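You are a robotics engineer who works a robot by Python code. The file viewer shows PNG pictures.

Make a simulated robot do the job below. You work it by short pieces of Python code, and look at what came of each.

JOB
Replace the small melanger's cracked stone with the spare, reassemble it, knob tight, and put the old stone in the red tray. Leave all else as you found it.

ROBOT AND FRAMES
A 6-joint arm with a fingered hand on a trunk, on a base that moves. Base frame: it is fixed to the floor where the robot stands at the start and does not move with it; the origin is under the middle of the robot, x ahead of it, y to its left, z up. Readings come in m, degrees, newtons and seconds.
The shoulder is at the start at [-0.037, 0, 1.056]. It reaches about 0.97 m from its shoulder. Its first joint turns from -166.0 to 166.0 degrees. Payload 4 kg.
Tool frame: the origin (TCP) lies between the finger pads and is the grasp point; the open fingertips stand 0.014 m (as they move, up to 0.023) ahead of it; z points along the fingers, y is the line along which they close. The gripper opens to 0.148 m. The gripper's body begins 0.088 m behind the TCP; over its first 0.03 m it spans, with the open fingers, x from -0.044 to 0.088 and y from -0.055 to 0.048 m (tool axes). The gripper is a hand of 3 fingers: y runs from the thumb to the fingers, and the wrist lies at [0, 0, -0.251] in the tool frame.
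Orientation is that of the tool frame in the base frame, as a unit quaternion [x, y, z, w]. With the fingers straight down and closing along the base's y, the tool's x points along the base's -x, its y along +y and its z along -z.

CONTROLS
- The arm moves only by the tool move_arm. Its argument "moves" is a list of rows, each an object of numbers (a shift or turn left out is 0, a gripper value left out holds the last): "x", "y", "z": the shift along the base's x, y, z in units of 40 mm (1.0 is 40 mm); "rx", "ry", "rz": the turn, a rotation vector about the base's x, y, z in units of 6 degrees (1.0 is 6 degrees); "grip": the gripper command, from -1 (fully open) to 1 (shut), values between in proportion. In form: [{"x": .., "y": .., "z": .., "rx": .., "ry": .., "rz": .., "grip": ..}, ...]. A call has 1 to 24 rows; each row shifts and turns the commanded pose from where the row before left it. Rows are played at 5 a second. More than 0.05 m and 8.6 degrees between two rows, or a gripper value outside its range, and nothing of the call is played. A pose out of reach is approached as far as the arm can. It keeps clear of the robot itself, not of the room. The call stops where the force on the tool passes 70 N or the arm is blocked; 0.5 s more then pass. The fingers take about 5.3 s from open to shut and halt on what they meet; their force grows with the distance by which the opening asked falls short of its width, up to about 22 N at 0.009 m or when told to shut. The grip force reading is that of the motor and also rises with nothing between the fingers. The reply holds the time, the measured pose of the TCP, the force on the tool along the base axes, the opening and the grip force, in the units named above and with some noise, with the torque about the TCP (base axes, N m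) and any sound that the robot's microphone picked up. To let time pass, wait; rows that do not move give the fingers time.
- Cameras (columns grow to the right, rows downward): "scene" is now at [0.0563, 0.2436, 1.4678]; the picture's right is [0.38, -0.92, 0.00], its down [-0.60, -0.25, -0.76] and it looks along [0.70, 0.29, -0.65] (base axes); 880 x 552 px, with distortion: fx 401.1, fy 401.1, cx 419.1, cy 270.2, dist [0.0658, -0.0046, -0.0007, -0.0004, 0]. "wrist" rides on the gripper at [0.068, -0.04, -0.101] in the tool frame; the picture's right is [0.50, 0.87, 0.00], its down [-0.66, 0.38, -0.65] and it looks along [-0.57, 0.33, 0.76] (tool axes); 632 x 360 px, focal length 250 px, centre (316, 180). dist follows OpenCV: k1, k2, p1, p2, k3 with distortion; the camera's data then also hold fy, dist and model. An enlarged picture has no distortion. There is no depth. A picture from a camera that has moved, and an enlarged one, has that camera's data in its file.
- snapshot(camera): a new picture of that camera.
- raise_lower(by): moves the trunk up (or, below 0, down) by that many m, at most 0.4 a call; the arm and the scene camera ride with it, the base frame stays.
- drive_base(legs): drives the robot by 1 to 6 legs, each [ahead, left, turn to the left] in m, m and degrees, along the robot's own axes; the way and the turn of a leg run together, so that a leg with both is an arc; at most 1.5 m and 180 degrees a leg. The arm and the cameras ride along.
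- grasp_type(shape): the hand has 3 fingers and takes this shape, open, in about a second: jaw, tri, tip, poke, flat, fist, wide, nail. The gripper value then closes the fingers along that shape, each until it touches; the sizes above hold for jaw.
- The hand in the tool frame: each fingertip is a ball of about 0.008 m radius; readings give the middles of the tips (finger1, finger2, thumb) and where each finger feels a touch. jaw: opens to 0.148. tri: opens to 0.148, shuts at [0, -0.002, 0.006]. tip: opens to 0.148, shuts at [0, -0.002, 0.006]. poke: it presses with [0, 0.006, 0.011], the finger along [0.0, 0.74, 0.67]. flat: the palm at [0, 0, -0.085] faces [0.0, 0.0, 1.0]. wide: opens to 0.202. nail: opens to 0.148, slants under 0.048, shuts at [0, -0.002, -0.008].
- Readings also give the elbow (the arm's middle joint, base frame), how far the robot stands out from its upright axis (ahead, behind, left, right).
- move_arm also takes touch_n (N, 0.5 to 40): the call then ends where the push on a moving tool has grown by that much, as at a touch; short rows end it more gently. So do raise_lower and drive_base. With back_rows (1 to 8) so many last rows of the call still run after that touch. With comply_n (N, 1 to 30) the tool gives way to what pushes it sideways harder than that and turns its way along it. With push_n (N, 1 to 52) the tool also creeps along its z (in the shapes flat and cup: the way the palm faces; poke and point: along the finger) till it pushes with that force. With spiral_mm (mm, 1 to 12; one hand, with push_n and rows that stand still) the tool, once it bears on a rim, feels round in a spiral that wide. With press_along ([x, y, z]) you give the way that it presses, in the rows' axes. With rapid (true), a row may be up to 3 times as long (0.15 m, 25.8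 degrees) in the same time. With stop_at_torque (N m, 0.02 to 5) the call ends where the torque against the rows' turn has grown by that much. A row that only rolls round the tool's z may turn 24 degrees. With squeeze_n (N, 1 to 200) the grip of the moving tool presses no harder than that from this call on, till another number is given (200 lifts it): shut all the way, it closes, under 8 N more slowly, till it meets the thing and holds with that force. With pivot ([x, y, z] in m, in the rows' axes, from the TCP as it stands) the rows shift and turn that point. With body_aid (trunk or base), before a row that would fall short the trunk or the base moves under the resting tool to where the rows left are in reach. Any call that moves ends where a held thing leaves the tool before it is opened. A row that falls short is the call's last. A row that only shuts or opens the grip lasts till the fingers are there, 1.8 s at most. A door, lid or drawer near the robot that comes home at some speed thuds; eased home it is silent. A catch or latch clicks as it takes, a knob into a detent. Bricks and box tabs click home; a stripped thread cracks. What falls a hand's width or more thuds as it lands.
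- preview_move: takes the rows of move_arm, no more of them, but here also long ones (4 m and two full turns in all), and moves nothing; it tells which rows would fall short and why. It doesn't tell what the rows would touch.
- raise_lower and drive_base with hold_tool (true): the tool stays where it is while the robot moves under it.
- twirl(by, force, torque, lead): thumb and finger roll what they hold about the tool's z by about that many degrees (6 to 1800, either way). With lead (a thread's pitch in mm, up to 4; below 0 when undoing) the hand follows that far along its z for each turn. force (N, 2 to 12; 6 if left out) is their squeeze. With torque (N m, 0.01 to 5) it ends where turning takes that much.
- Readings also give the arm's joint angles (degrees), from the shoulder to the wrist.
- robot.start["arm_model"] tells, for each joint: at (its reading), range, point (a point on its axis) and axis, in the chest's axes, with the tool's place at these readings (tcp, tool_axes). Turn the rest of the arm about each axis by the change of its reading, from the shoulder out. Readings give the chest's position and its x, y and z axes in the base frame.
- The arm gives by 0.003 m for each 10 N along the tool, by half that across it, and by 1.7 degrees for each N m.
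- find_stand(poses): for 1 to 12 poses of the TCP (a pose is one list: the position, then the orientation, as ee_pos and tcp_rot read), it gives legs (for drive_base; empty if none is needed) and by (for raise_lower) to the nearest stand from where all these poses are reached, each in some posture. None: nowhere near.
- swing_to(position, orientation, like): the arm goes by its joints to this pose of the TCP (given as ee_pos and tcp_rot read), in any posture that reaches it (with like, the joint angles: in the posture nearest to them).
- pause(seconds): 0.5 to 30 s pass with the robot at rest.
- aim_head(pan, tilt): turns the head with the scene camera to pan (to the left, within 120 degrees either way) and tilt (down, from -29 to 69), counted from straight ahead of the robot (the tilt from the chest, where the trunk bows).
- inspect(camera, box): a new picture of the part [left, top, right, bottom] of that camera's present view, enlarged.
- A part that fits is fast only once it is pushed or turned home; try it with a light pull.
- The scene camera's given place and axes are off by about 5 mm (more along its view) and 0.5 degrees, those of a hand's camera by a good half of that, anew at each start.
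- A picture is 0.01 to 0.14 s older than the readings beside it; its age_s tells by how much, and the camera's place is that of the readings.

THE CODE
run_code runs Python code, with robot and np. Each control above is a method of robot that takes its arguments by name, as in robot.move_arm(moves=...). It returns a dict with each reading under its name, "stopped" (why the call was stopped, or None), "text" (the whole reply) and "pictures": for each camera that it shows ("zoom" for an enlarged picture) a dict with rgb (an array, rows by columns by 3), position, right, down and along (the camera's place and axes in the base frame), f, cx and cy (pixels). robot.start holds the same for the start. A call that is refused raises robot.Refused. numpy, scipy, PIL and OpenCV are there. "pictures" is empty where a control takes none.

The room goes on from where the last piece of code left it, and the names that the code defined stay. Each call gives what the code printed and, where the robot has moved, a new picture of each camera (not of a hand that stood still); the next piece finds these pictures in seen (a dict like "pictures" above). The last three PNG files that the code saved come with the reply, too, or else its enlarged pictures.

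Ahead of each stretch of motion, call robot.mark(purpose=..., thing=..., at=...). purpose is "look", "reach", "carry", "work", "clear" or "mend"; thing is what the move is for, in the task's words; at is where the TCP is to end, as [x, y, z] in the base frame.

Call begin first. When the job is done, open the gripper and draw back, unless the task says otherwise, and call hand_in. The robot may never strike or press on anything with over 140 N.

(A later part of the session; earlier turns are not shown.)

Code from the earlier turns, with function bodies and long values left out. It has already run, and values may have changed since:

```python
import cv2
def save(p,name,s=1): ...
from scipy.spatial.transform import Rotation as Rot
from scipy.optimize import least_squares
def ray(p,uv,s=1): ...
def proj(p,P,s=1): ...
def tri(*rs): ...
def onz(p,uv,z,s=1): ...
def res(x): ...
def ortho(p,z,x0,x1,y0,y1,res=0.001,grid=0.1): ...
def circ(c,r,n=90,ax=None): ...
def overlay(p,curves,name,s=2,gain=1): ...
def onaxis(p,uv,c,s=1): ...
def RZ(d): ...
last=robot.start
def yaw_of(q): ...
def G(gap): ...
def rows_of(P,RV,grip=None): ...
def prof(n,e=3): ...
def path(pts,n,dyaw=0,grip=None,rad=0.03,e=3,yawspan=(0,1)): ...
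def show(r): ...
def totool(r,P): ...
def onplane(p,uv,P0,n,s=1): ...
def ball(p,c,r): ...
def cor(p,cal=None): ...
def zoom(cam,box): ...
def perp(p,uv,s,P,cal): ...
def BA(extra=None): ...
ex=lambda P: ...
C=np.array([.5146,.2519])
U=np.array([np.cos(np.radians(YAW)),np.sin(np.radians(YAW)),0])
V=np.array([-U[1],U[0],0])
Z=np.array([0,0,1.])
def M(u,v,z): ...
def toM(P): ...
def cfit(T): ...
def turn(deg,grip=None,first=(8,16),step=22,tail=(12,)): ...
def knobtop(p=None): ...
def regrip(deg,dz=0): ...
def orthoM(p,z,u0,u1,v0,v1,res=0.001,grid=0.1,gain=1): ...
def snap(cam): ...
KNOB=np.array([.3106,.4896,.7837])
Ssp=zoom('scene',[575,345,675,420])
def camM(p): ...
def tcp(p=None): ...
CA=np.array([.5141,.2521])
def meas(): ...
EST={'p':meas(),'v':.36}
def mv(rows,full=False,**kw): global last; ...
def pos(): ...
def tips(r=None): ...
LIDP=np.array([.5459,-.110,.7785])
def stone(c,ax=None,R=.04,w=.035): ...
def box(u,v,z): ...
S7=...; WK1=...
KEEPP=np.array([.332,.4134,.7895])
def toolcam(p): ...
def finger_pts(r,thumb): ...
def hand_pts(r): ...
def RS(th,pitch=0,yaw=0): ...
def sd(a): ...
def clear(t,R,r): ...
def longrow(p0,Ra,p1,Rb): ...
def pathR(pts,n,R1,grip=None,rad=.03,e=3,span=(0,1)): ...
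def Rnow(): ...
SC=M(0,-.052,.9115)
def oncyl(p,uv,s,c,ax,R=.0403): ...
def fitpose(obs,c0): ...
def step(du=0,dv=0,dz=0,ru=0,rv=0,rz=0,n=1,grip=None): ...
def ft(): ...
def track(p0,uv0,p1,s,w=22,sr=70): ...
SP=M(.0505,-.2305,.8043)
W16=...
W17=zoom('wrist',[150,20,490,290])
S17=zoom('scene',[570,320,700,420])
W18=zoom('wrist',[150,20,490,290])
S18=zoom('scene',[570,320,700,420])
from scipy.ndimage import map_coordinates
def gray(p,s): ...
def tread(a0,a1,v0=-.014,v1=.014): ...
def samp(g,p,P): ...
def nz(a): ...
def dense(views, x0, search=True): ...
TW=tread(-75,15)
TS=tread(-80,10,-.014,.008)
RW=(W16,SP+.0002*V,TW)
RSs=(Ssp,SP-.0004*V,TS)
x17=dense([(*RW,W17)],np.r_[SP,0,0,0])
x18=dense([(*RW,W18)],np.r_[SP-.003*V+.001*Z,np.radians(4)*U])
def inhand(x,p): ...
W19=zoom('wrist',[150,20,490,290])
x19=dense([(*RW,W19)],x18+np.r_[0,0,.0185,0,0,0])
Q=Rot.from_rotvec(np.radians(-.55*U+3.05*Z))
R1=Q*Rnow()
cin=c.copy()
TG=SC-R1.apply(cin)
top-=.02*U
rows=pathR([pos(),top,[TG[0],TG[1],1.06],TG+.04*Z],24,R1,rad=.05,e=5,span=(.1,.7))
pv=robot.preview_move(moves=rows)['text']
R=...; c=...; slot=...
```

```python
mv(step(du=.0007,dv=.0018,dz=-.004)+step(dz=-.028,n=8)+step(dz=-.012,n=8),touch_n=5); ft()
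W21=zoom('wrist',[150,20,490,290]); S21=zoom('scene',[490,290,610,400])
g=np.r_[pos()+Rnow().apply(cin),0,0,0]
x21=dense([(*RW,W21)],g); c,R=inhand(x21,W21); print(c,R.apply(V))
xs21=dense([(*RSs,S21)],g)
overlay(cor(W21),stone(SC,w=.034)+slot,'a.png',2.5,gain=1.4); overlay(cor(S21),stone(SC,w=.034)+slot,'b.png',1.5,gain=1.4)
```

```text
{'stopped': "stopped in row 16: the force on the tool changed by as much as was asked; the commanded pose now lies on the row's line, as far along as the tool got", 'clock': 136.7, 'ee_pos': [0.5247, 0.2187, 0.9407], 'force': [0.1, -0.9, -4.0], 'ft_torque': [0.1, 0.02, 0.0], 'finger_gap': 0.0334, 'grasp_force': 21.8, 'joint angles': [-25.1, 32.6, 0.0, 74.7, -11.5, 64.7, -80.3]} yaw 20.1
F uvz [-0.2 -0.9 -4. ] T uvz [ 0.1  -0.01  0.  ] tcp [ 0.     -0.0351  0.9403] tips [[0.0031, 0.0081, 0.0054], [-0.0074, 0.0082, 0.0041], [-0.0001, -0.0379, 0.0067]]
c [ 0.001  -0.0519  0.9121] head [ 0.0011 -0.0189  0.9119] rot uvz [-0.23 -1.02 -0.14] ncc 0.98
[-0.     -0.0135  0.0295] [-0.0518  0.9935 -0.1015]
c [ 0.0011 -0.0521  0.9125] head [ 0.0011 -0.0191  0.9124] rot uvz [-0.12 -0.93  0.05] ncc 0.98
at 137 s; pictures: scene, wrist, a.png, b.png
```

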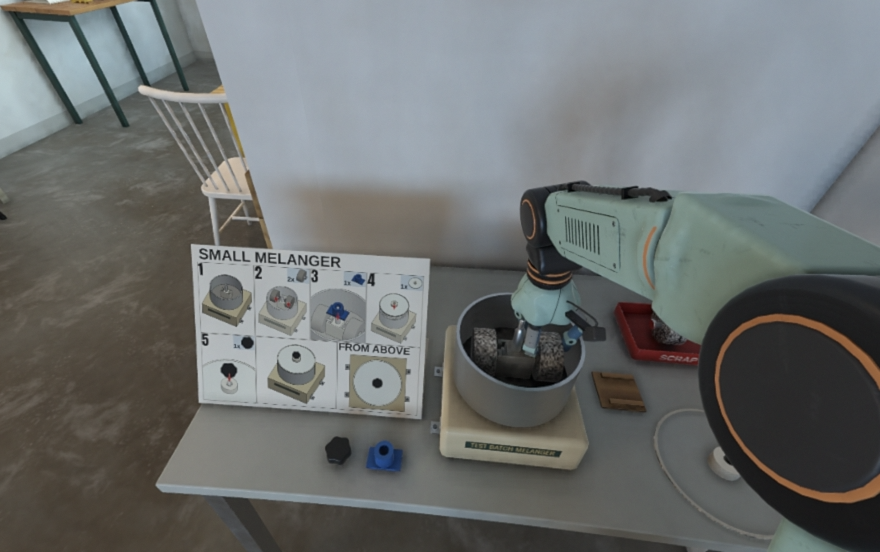

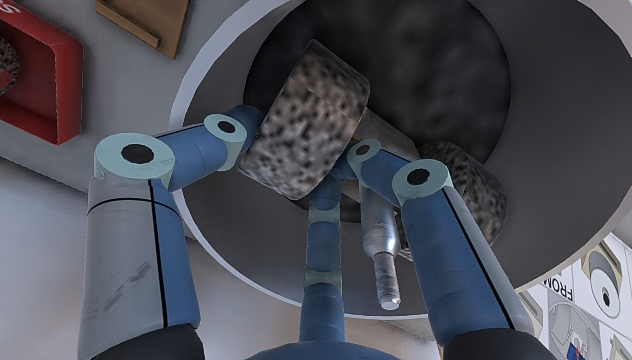

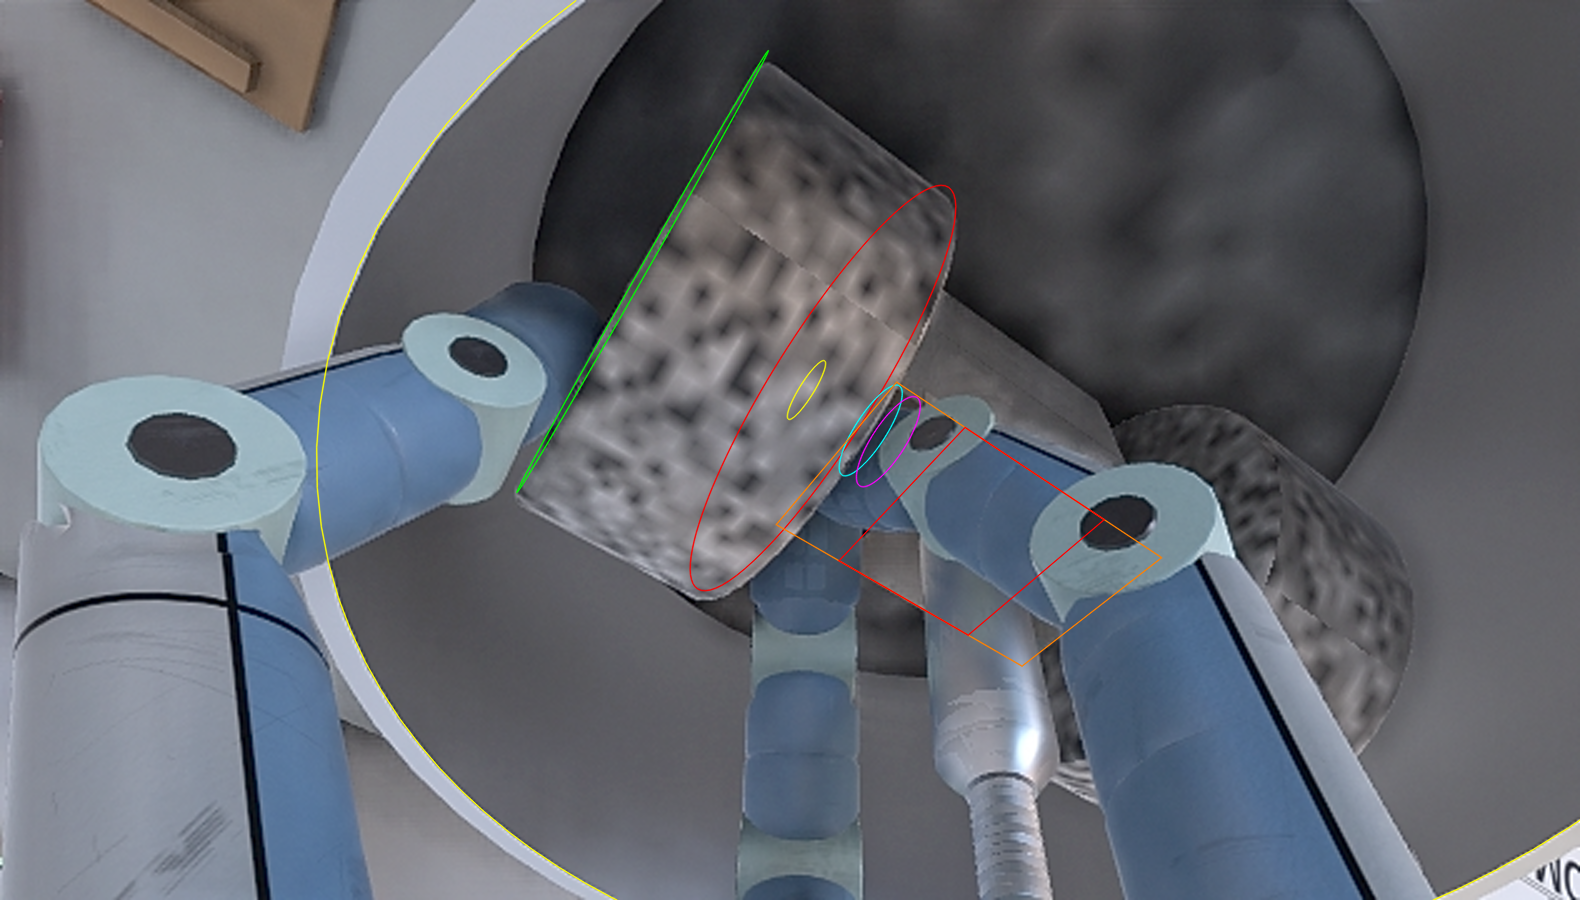

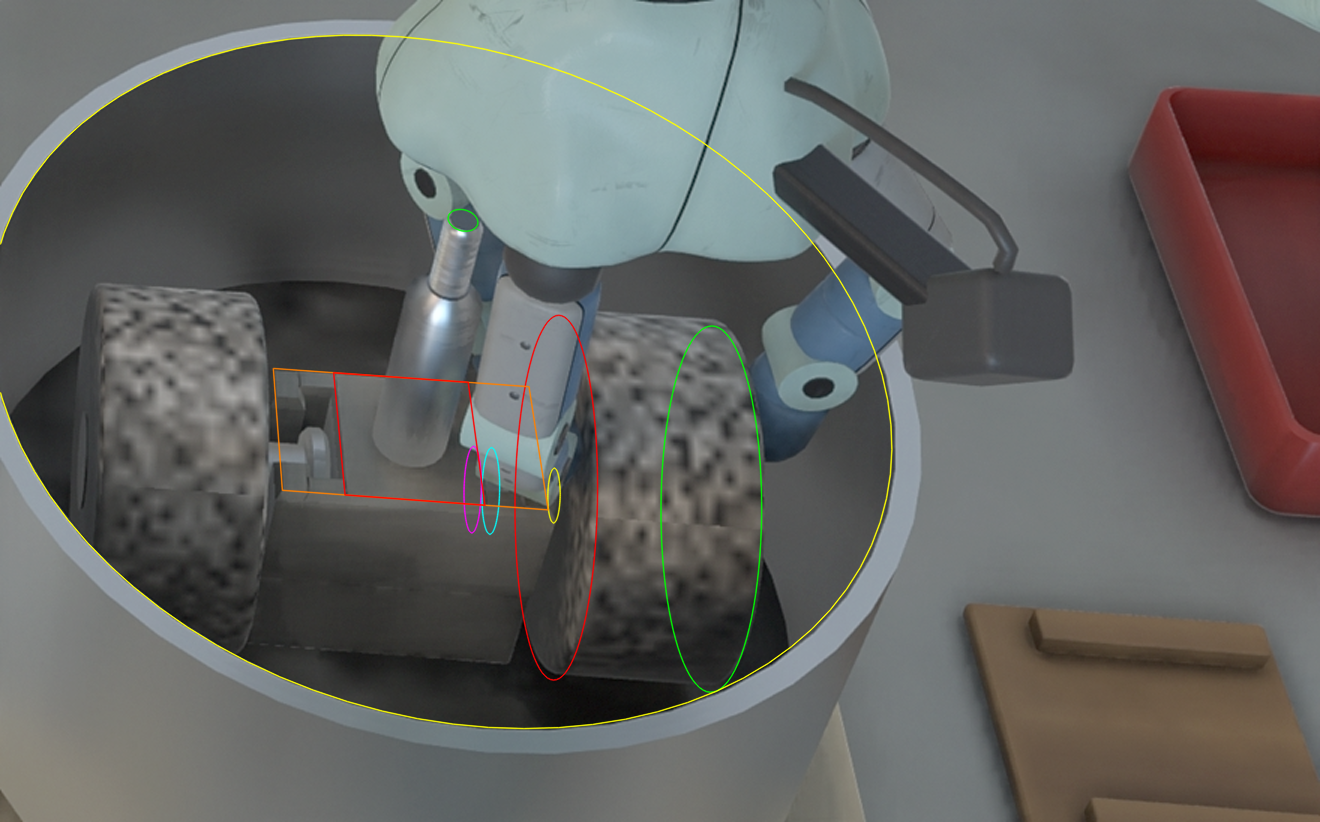

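```python
print(clear(pos(),Rnow(),.0425))
robot.mark(purpose='clear',thing='spare stone',at=(pos()+.1*Z).tolist())
mv([{'z':-.0006/.04},{'grip':G(.069)}]); ft(); print(last.get('touch'))
S22=zoom('scene',[490,290,610,400]); xs22=dense([(*RSs,S22)],np.r_[SC,0,0,0])
Sk=zoom('scene',[315,420,420,485])
orthoM(Sk,.7645,-.17,-.07,.15,.33,res=.00015,grid=.01,gain=1.5).save('a.png')
print(toM(KEEPP),toM(KNOB))
```

```text
{'f1': {'wall': 36.1, 'stone': 10.9, 'other': 41.1, 'block': 12.7, 'post': 25.2}, 'th': {'wall': 4.5, 'stone': 0.9, 'other': 104.9, 'block': 42.1, 'post': 59.6}, 'palm': 0.0229, 'tips': [[-0.0378, -0.0164, 0.9324], [0.0358, -0.0128, 0.9322], [0.0022, -0.0779, 0.9391]]}
{'stopped': None, 'clock': 142.0, 'ee_pos': [0.5232, 0.2204, 0.9394], 'force': [-2.1, 4.0, 1.5], 'ft_torque': [-0.15, -0.07, -0.02], 'finger_gap': 0.0785, 'grasp_force': 0.0, 'joint angles': [-25.5, 32.6, 0.0, 74.9, -12.1, 64.6, -79.7]} yaw 20.3
F uvz [-0.8  4.4  1.5] T uvz [-0.16 -0.02 -0.02] tcp [-0.0009 -0.0324  0.9388] tips [[0.0367, 0.0212, 0.0061], [-0.0376, 0.0207, 0.0057], [-0.0004, -0.0532, 0.0051]]
[None, None, [-0.0013, -0.0645, -0.0125]]
c [ 0.0013 -0.0526  0.9112] head [ 0.001  -0.0196  0.9113] rot uvz [ 0.32 -2.96  0.43] ncc 0.97
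[-0.1267  0.2083  0.7895] [-0.1246  0.2874  0.7837]
at 143 s; pictures: scene, wrist, a.png
```

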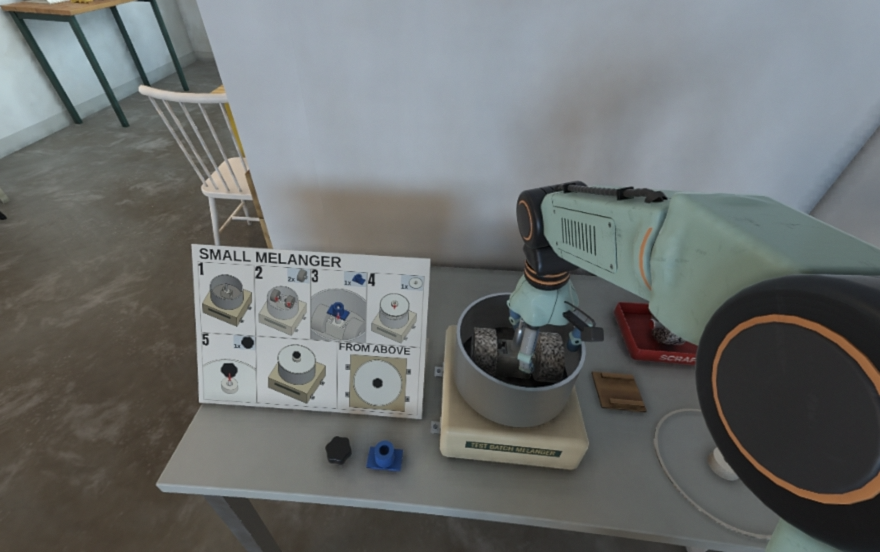

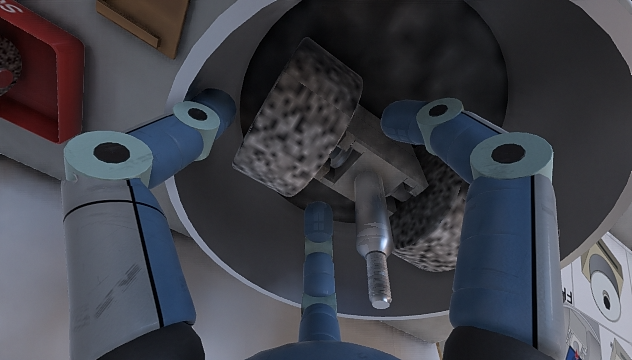

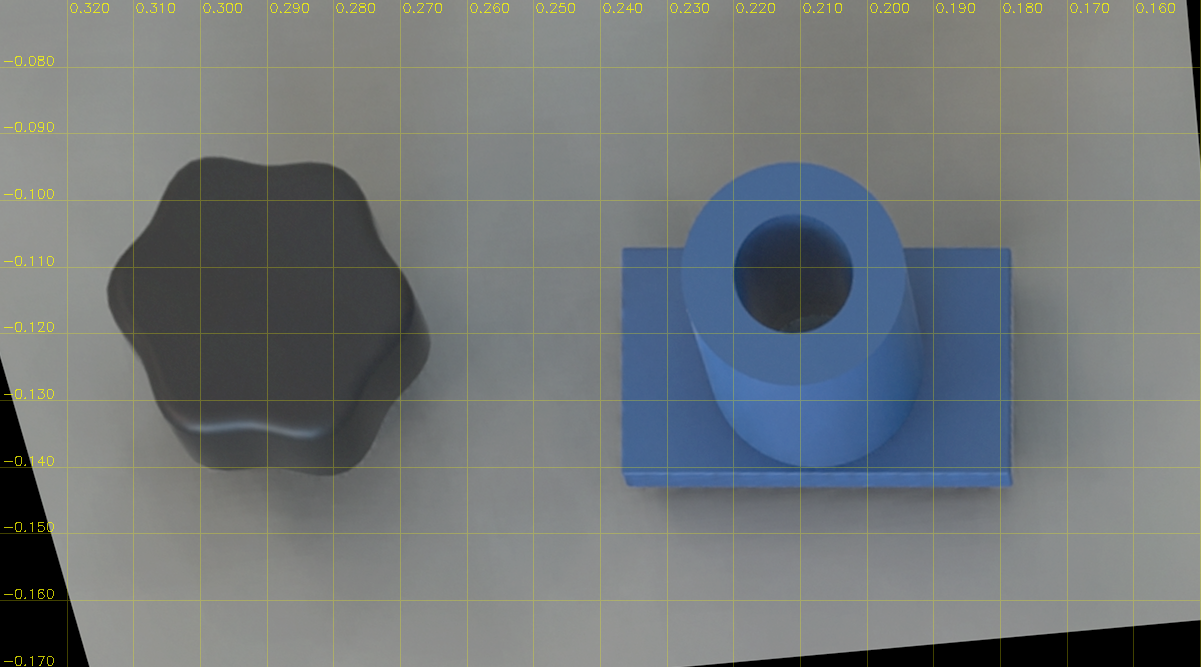

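```python
KG=M(-.1255,.208,.7893)
robot.mark(purpose='clear',thing='spare stone',at=M(0,-.028,1.04).tolist())
mv(step(dv=.005,dz=.001)+[{'z':d/.04} for d in (.006,.012,.018,.022,.022,.018)]); ft()
S23=zoom('scene',[480,310,580,390]); save(S23,'a.png',1.5); xs=dense([(*RSs,S23)],np.r_[SC,0,0,0])
EST['v']=1
robot.mark(purpose='reach',thing='blue keeper',at=KG.tolist())
mv(pathR([pos(),M(-.11,.18,1.04),KG+[0,0,.12],KG+[0,0,.022]],17,RZ(47.2),G(.05),rad=.06,span=(0,.7)))
W24=zoom('wrist',[170,0,470,230]); print(toM(pos()),last['fingertips'])
kc=KG.copy(); kc[2]=.7925
overlay(cor(W24),[circ(kc,.016)],'b.png',2)
```

```text
{'stopped': None, 'clock': 145.6, 'ee_pos': [0.5234, 0.2245, 1.0384], 'force': [-0.6, -0.4, 0.0], 'ft_torque': [0.02, 0.0, 0.0], 'finger_gap': 0.0698, 'grasp_force': 0.0, 'joint angles': [-26.6, 28.8, 0.0, 65.1, -11.0, 78.1, -81.5]} yaw 20.2
F uvz [-0.7 -0.2  0. ] T uvz [ 0.02 -0.01  0.  ] tcp [ 0.0003 -0.0287  1.0382] tips [[0.0367, 0.0212, 0.0061], [-0.0376, 0.0207, 0.0057], [-0.0001, -0.0431, 0.0061]]
c [ 0.0013 -0.0529  0.911 ] head [ 0.0011 -0.0199  0.9112] rot uvz [ 0.2  -2.86  0.31] ncc 0.98
{'stopped': None, 'clock': 149.3, 'ee_pos': [0.3344, 0.4136, 0.8094], 'force': [-0.3, 0.4, -0.9], 'ft_torque': [0.0, -0.03, -0.02], 'finger_gap': 0.0491, 'grasp_force': 0.2, 'joint angles': [-48.6, 39.1, 0.0, 91.8, -11.0, 43.2, -80.7]} yaw 47.0
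[-0.1248  0.2076  0.8101] [[0.0282, 0.0162, 0.006], [-0.0277, 0.0165, 0.0056], [0.0, -0.0334, 0.0062]]
at 149 s; pictures: scene, wrist, a.png, b.png
```

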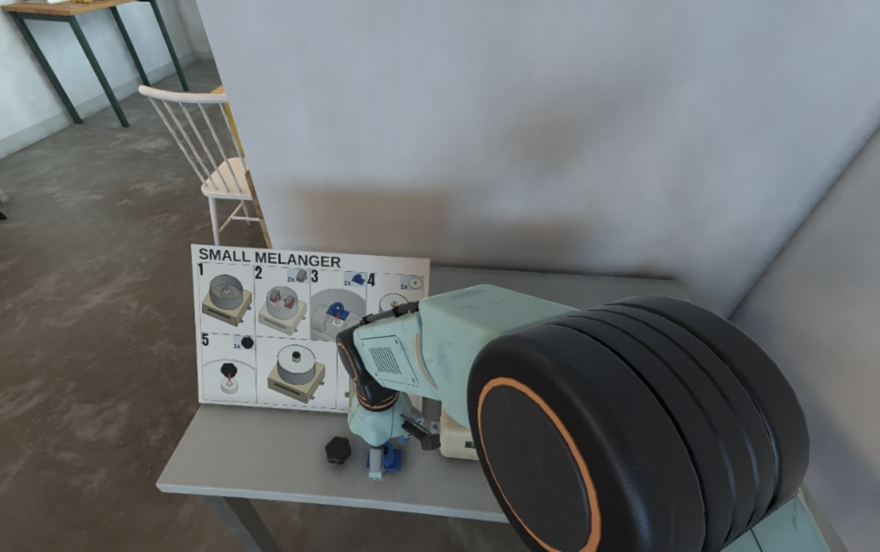

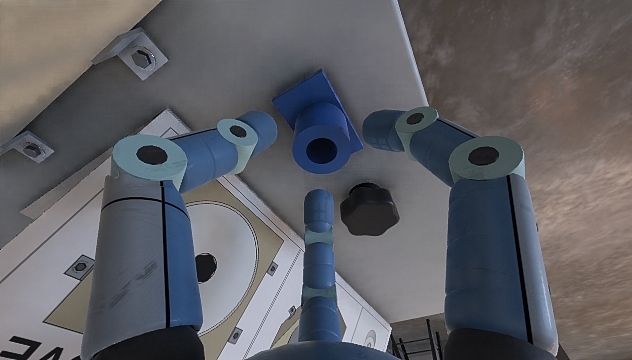

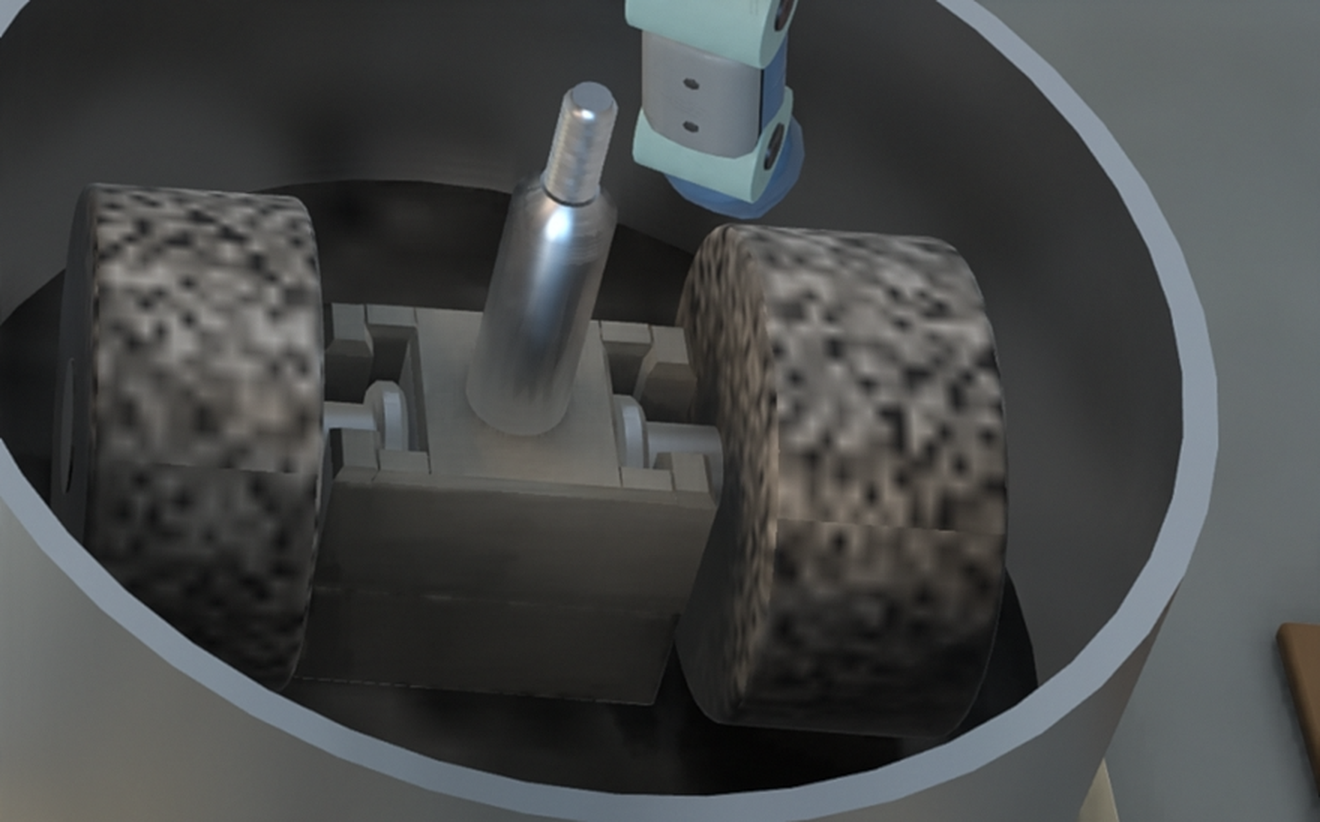

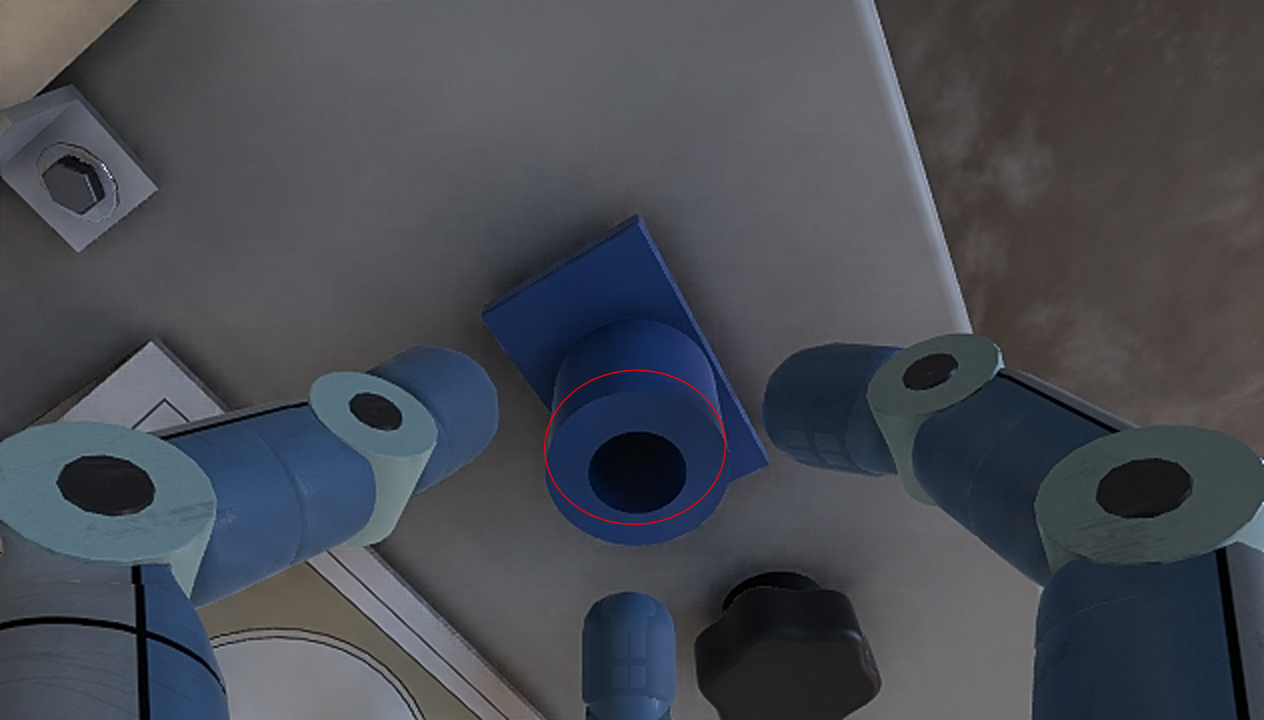

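```python
def fitkeeper(p,corners,ext,s=2,h=None):
    q=cor(p); t,R=tcp(p); K=np.array([-.017*U-.029*V,.017*U-.029*V,-.017*U+.029*V])
    def fun(x):
        Rk=Rot.from_rotvec([x[5],x[6],x[3]]); e=proj(q,x[:3]+Rk.apply(circ([0,0,x[4]],.016,200)),s)
        return np.r_[(proj(q,x[:3]+Rk.apply(K),s)-corners).ravel(),np.array([e[:,0].min(),e[:,0].max(),e[:,1].min(),e[:,1].max()])-ext,x[5:]/.005,0 if h is None else (x[4]-h)/.0001]
    f=least_squares(fun,np.r_[t-.03*Z,0,.03,0,0]); print('plate top rel tcp',f.x[:3]-t,'yaw',np.degrees(f.x[3]),'h',f.x[4],'tilt',np.degrees(f.x[5:]),f.fun.std()); return f.x[:3]-t
d0=fitkeeper(WK1,[(644,266),(468,362),(780,521)],[537,742,463,621])
d1=fitkeeper(W24,[(638,222),(482,317),(768,463)],[546,730,391,546])
print(toM(pos()+d1))
```

```text
plate top rel tcp [-0.0005  0.003  -0.0231] yaw -0.8463167721984574 h 0.02906153869024612 tilt [ 0.0448 -0.0946] 0.30048943890386476
plate top rel tcp [-0.0008  0.0024 -0.0424] yaw -0.11185381203084864 h 0.028783240862236666 tilt [ 0.1953 -0.0831] 0.5215079632667694
[-0.1248  0.2102  0.7677]
at 149 s; pictures: none, as the robot has not moved
```

```python
mv(path([pos(),pos()+[-.0013,.0005,-.0193]],4,0.2,[G(.05)]*2+[G(.042)]*2,e=1)+[{'grip':1}],squeeze_n=15); ft(); print(last.get('touch'))
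def gripoff(): return np.r_[cfit(tips())[0]-pos()[:2],0]
o=gripoff(); print(o)
if last['finger_gap']>.022 and not last['stopped']:
    tgt=np.array([*CA,.9563])-o
    robot.mark(purpose='carry',thing='blue keeper',at=tgt.tolist())
    mv(path([pos(),pos()+[0,0,.13],M(-.11,.17,1.06),tgt+[0,0,.11],tgt+[0,0,.079]],18,0,rad=.05))
    W25=zoom('wrist',[170,0,470,230]); S25=zoom('scene',[485,285,565,355]); print(pos(),gripoff())
    save(W25,'a.png',2); save(S25,'b.png',2)
```

```text
{'stopped': None, 'clock': 151.7, 'ee_pos': [0.3339, 0.4116, 0.7921], 'force': [0.1, 0.0, 0.2], 'ft_torque': [0.0, 0.0, 0.03], 'finger_gap': 0.0291, 'grasp_force': 14.9, 'joint angles': [-48.3, 40.9, 0.0, 92.1, -11.5, 41.0, -80.9]} yaw 47.5
F uvz [ 0.1 -0.   0.2] T uvz [0.   0.   0.03] tcp [-0.1259  0.2067  0.7908] tips [[0.0188, 0.0107, 0.0052], [-0.0175, 0.0105, 0.0054], [-0.0005, -0.0201, 0.005]]
[[0.0134, 0.0098, 0.0043], [-0.0138, 0.0077, 0.0057], [0.0007, -0.0149, 0.0044]]
[-0.0009 -0.0001  0.    ]
{'stopped': None, 'clock': 155.8, 'ee_pos': [0.5141, 0.2525, 1.0373], 'force': [-0.4, 0.2, -1.2], 'ft_torque': [0.01, 0.01, 0.0], 'finger_gap': 0.0292, 'grasp_force': 15.1, 'joint angles': [-26.7, 29.0, 0.0, 64.7, -4.7, 77.5, -110.1]} yaw 47.5
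[0.5145 0.252  1.0364] [-0.0008  0.0003  0.    ]
at 156 s; pictures: scene, wrist, a.png, b.png
```

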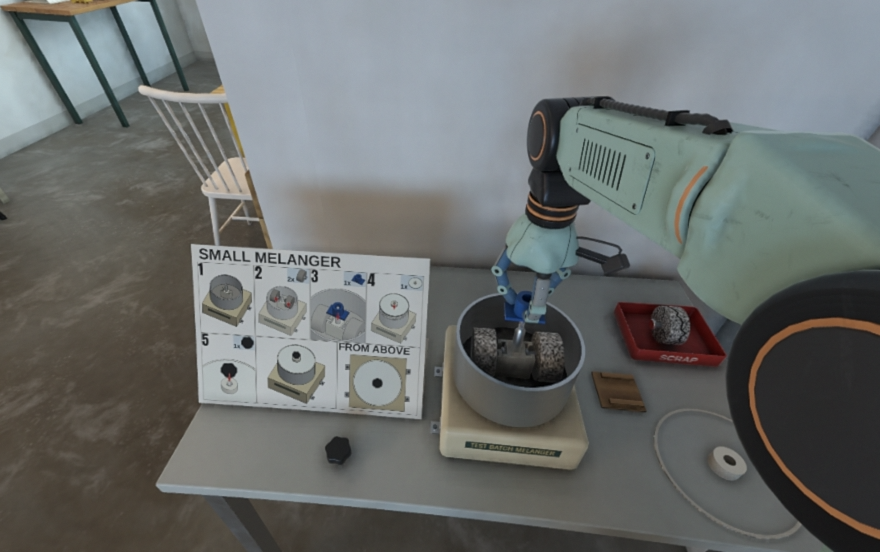

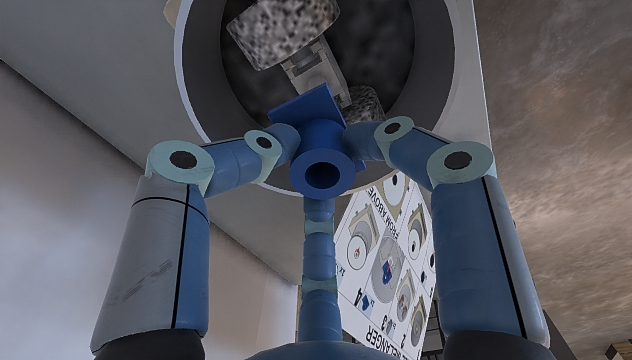

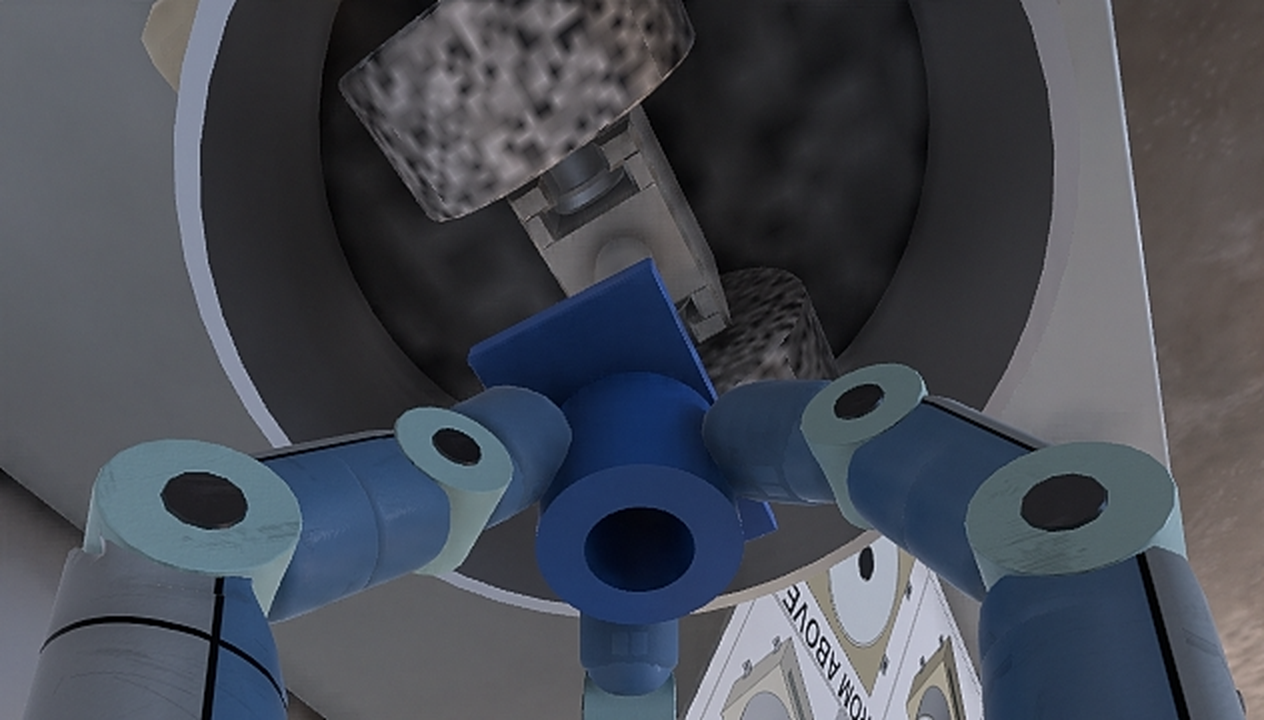

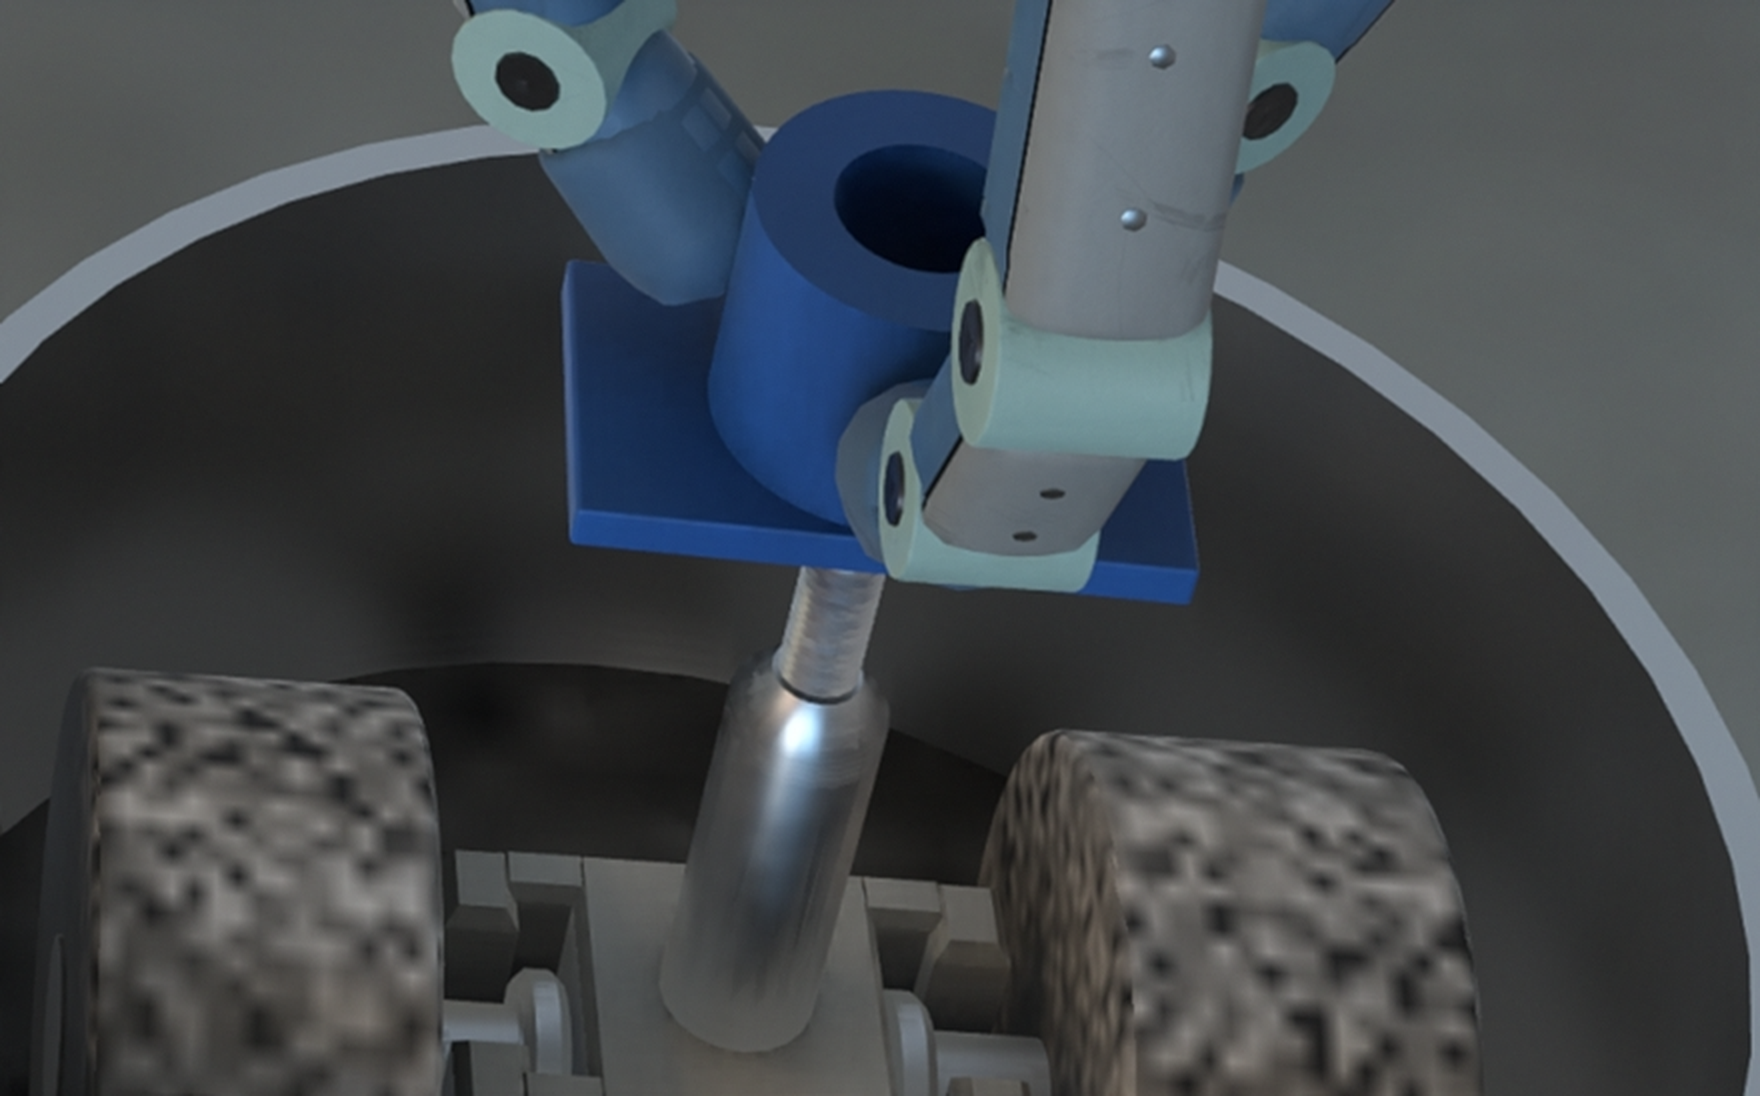

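```python
d2=fitkeeper(W25,[(651,265),(468,358),(777,526)],[538,744,464,623])
zb=pos()[2]-.0278
a=[toM(onz(cor(S25),uv,z,2)) for uv,z in [((572,541),zb),((1189,602),zb),((577,510),zb+.004),((1197,569),zb+.004),((568,261),zb+.004)]]
print(np.array(a),'centre',(a[3]+a[4])/2)
print('block',toM(onz(cor(S25),(584,857),.928,2)),toM(onz(cor(S25),(862,877),.928,2)))
# wrist: block corners give where the post is relative to the tool
for p,pts in ((WK1,[(552,241),(659,180)]),(W25,[(541,250),(655,186)])):
    b=[onz(cor(p),uv,.928,2) for uv in pts]; print(toM(b[0]),toM(b[1]),'axis rel tcp',(b[0]+b[1])/2+.015*V-tcp(p)[0])
print(np.degrees((Rnow()*RZ(47.2).inv()).as_rotvec()))
```

```text
plate top rel tcp [-0.0006  0.0024 -0.022 ] yaw -2.5968877951784184 h 0.02902971923571372 tilt [-0.163  -0.2705] 0.4813690850785876
[[-0.0123  0.0291  1.0086]
 [-0.0148 -0.0291  1.0086]
 [-0.012   0.0292  1.0126]
 [-0.0142 -0.0292  1.0126]
 [ 0.0219  0.0276  1.0126]] centre [ 0.0039 -0.0008  1.0126]
block [0.0165 0.0143 0.928 ] [ 0.0164 -0.0154  0.928 ]
[ 0.0157 -0.0141  0.928 ] [-0.0164 -0.0133  0.928 ] axis rel tcp [-0.0007  0.0025 -0.116 ]
[ 0.0169 -0.0152  0.928 ] [-0.0163 -0.0142  0.928 ] axis rel tcp [ 0.0003  0.0009 -0.1084]
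[-0.0275  0.1505  0.2949]
at 156 s; pictures: none, as the robot has not moved
```

```python
for zb in (1.0165,1.0185,1.0205): print(zb,[toM(onz(cor(S7),uv,zb,1.5)) for uv in [(452,89),(916,122)]])
for zb in (1.0095,1.0115,1.0135): print(zb,[toM(onz(cor(S25),uv,zb,2)) for uv in [(572,541),(1189,602)]])
for S,s,W,prs in ((S7,1.5,WK1,[((456,64),(780,521)),((921,98),(644,266))]),(S25,2,W25,[((577,510),(777,526)),((1197,569),(651,265))])):
    q=[toM(tri(ray(cor(S),a,s),ray(cor(W),b,2))[0]) for a,b in prs]; print(q,(q[0]+q[1])/2,tcp(W)[0])
```

```text
1.0165 [array([-0.0152,  0.0277,  1.0165]), array([-0.0154, -0.0303,  1.0165])]
1.0185 [array([-0.017 ,  0.0281,  1.0185]), array([-0.0173, -0.0296,  1.0185])]
1.0205 [array([-0.0189,  0.0286,  1.0205]), array([-0.0192, -0.0289,  1.0205])]
1.0095 [array([-0.0132,  0.0293,  1.0095]), array([-0.0156, -0.0288,  1.0095])]
1.0115 [array([-0.015 ,  0.0297,  1.0115]), array([-0.0175, -0.0282,  1.0115])]
1.0135 [array([-0.0169,  0.0301,  1.0135]), array([-0.0193, -0.0275,  1.0135])]
[array([-0.0171,  0.0285,  1.0235]), array([-0.0181, -0.0285,  1.0242])] [-0.0176 -0.      1.0239] [0.5146 0.2505 1.044 ]
[array([-0.016 ,  0.0299,  1.0166]), array([-0.0189, -0.0274,  1.0178])] [-0.0175  0.0013  1.0172] [0.5145 0.2514 1.0364]
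at 156 s; pictures: none, as the robot has not moved
```

```python
mv(step(du=.0003,dv=-.001,dz=-.005,rz=2.5)+step(dz=-.070,n=14)+step(dz=-.0105,n=7),touch_n=6); ft()
S26=zoom('scene',[480,300,580,385]); W26=zoom('wrist',[170,0,470,230])
overlay(cor(S26),[box(.017,.029,.9323)],'a.png',1.5,gain=1.4); save(W26,'b.png',2)
```

```text
{'stopped': None, 'clock': 160.5, 'ee_pos': [0.5146, 0.2519, 0.9519], 'force': [1.2, 1.0, 4.2], 'ft_torque': [-0.01, 0.0, 0.03], 'finger_gap': 0.0286, 'grasp_force': 14.5, 'joint angles': [-26.0, 32.3, 0.0, 73.0, -4.9, 65.8, -112.0]} yaw 49.7
F uvz [1.4 0.6 4.2] T uvz [-0.01  0.    0.03] tcp [-0.0003  0.0001  0.9527] tips [[0.0188, 0.0107, 0.0052], [-0.018, 0.011, 0.0046], [-0.0005, -0.0201, 0.005]]
at 160 s; pictures: scene, wrist, a.png, b.png
```

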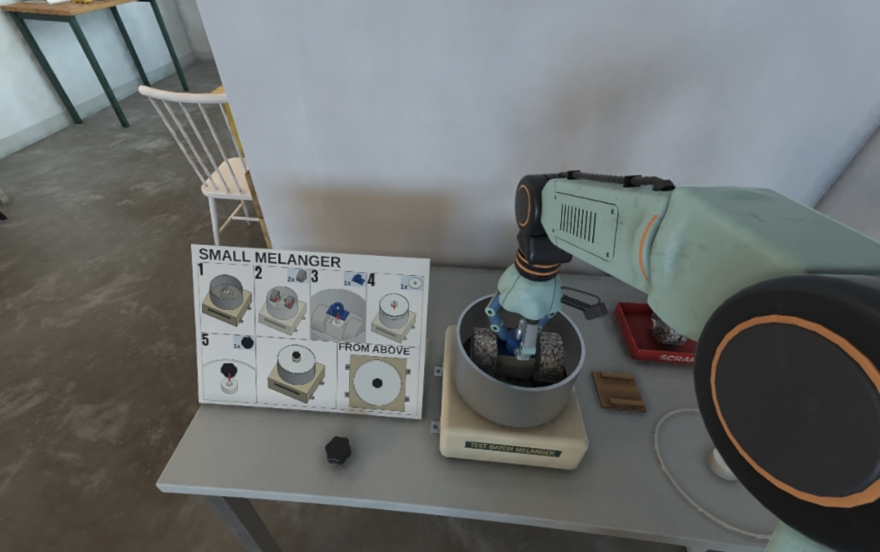

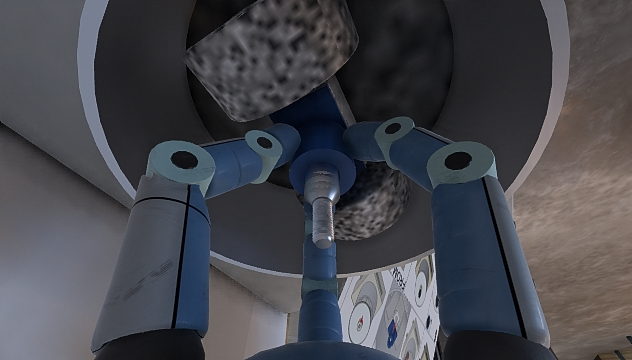

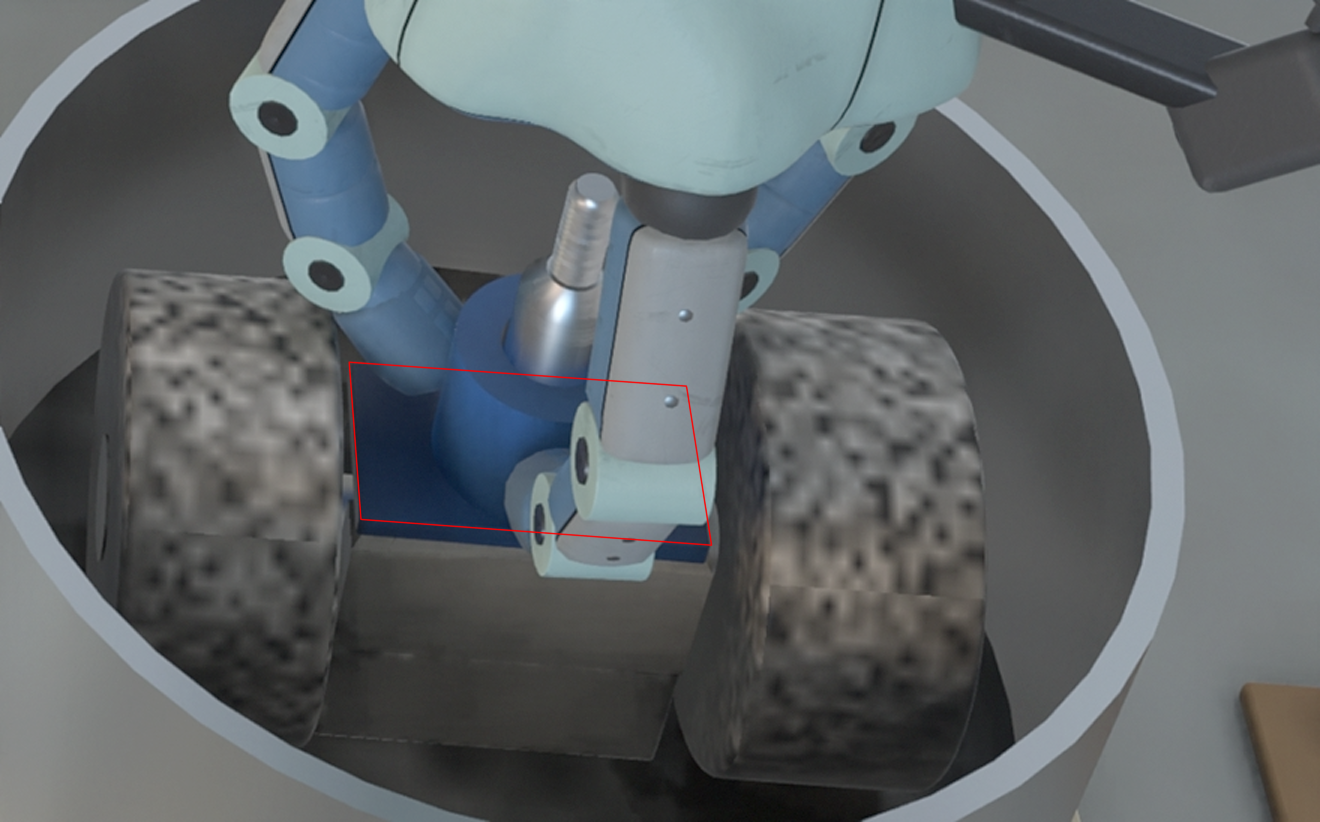

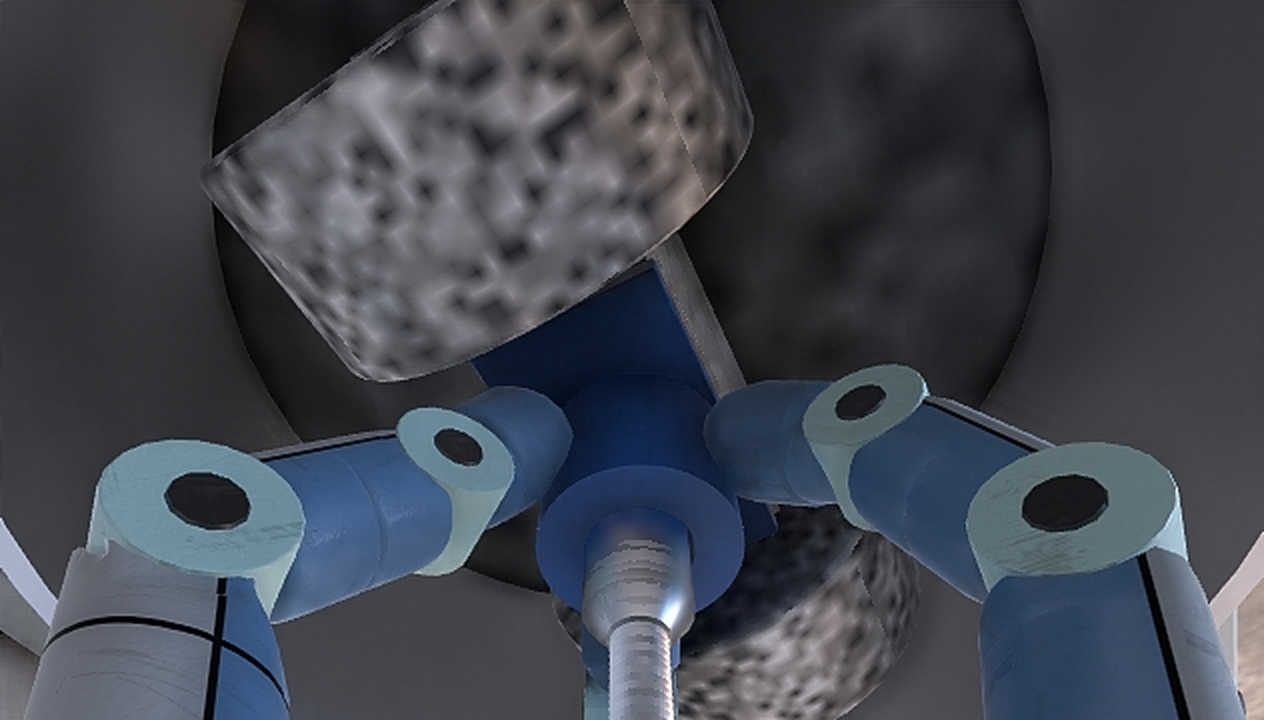

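```python
robot.mark(purpose='clear',thing='blue keeper',at=[*CA.tolist(),1.04])
mv([{'z':.001/.04,'grip':G(.038)},{'grip':G(.038)}]); ft()
EST['v']=1; EST['p']=meas()
robot.mark(purpose='reach',thing='lid',at=LIDP.tolist())
p=pos()
mv(pathR([p,[p[0],p[1],1.05],M(-.06,-.25,1.02),LIDP+[0,0,.12],LIDP+[0,0,.022]],21,RZ(37),[G(.038)]*3+[G(.062)]*18,rad=.035,e=4,span=(.2,.9)))
W27=zoom('wrist',[220,40,420,200]); S27=zoom('scene',[447,285,595,400]); print(pos())
lc=LIDP.copy(); lc[2]=.783
overlay(cor(W27),[circ(lc,.022),circ(lc,.0085),circ(lc-.021*Z,.022)],'a.png',2); save(S27,'b.png',1.5)
```

```text
{'stopped': None, 'clock': 161.3, 'ee_pos': [0.5146, 0.2516, 0.952], 'force': [-0.3, -0.6, 0.8], 'ft_torque': [0.02, 0.0, -0.01], 'finger_gap': 0.0359, 'grasp_force': 0.1, 'joint angles': [-26.0, 32.3, 0.0, 73.0, -4.9, 65.9, -112.0]} yaw 49.7
F uvz [-0.5 -0.5  0.8] T uvz [ 0.02 -0.01 -0.01] tcp [-0.0004 -0.0002  0.9529] tips [[0.0224, 0.0142, 0.0053], [-0.0208, 0.0121, 0.005], [-0.0006, -0.025, 0.0059]]
{'stopped': None, 'clock': 165.9, 'ee_pos': [0.5465, -0.109, 0.7983], 'force': [-0.4, 0.5, -0.1], 'ft_torque': [-0.06, -0.01, -0.02], 'finger_gap': 0.0634, 'grasp_force': 0.0, 'joint angles': [10.7, 41.6, 0.0, 81.9, 2.3, 46.7, -139.4]} yaw 37.3
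[ 0.5459 -0.1095  0.7987]
at 166 s; pictures: scene, wrist, a.png, b.png
```

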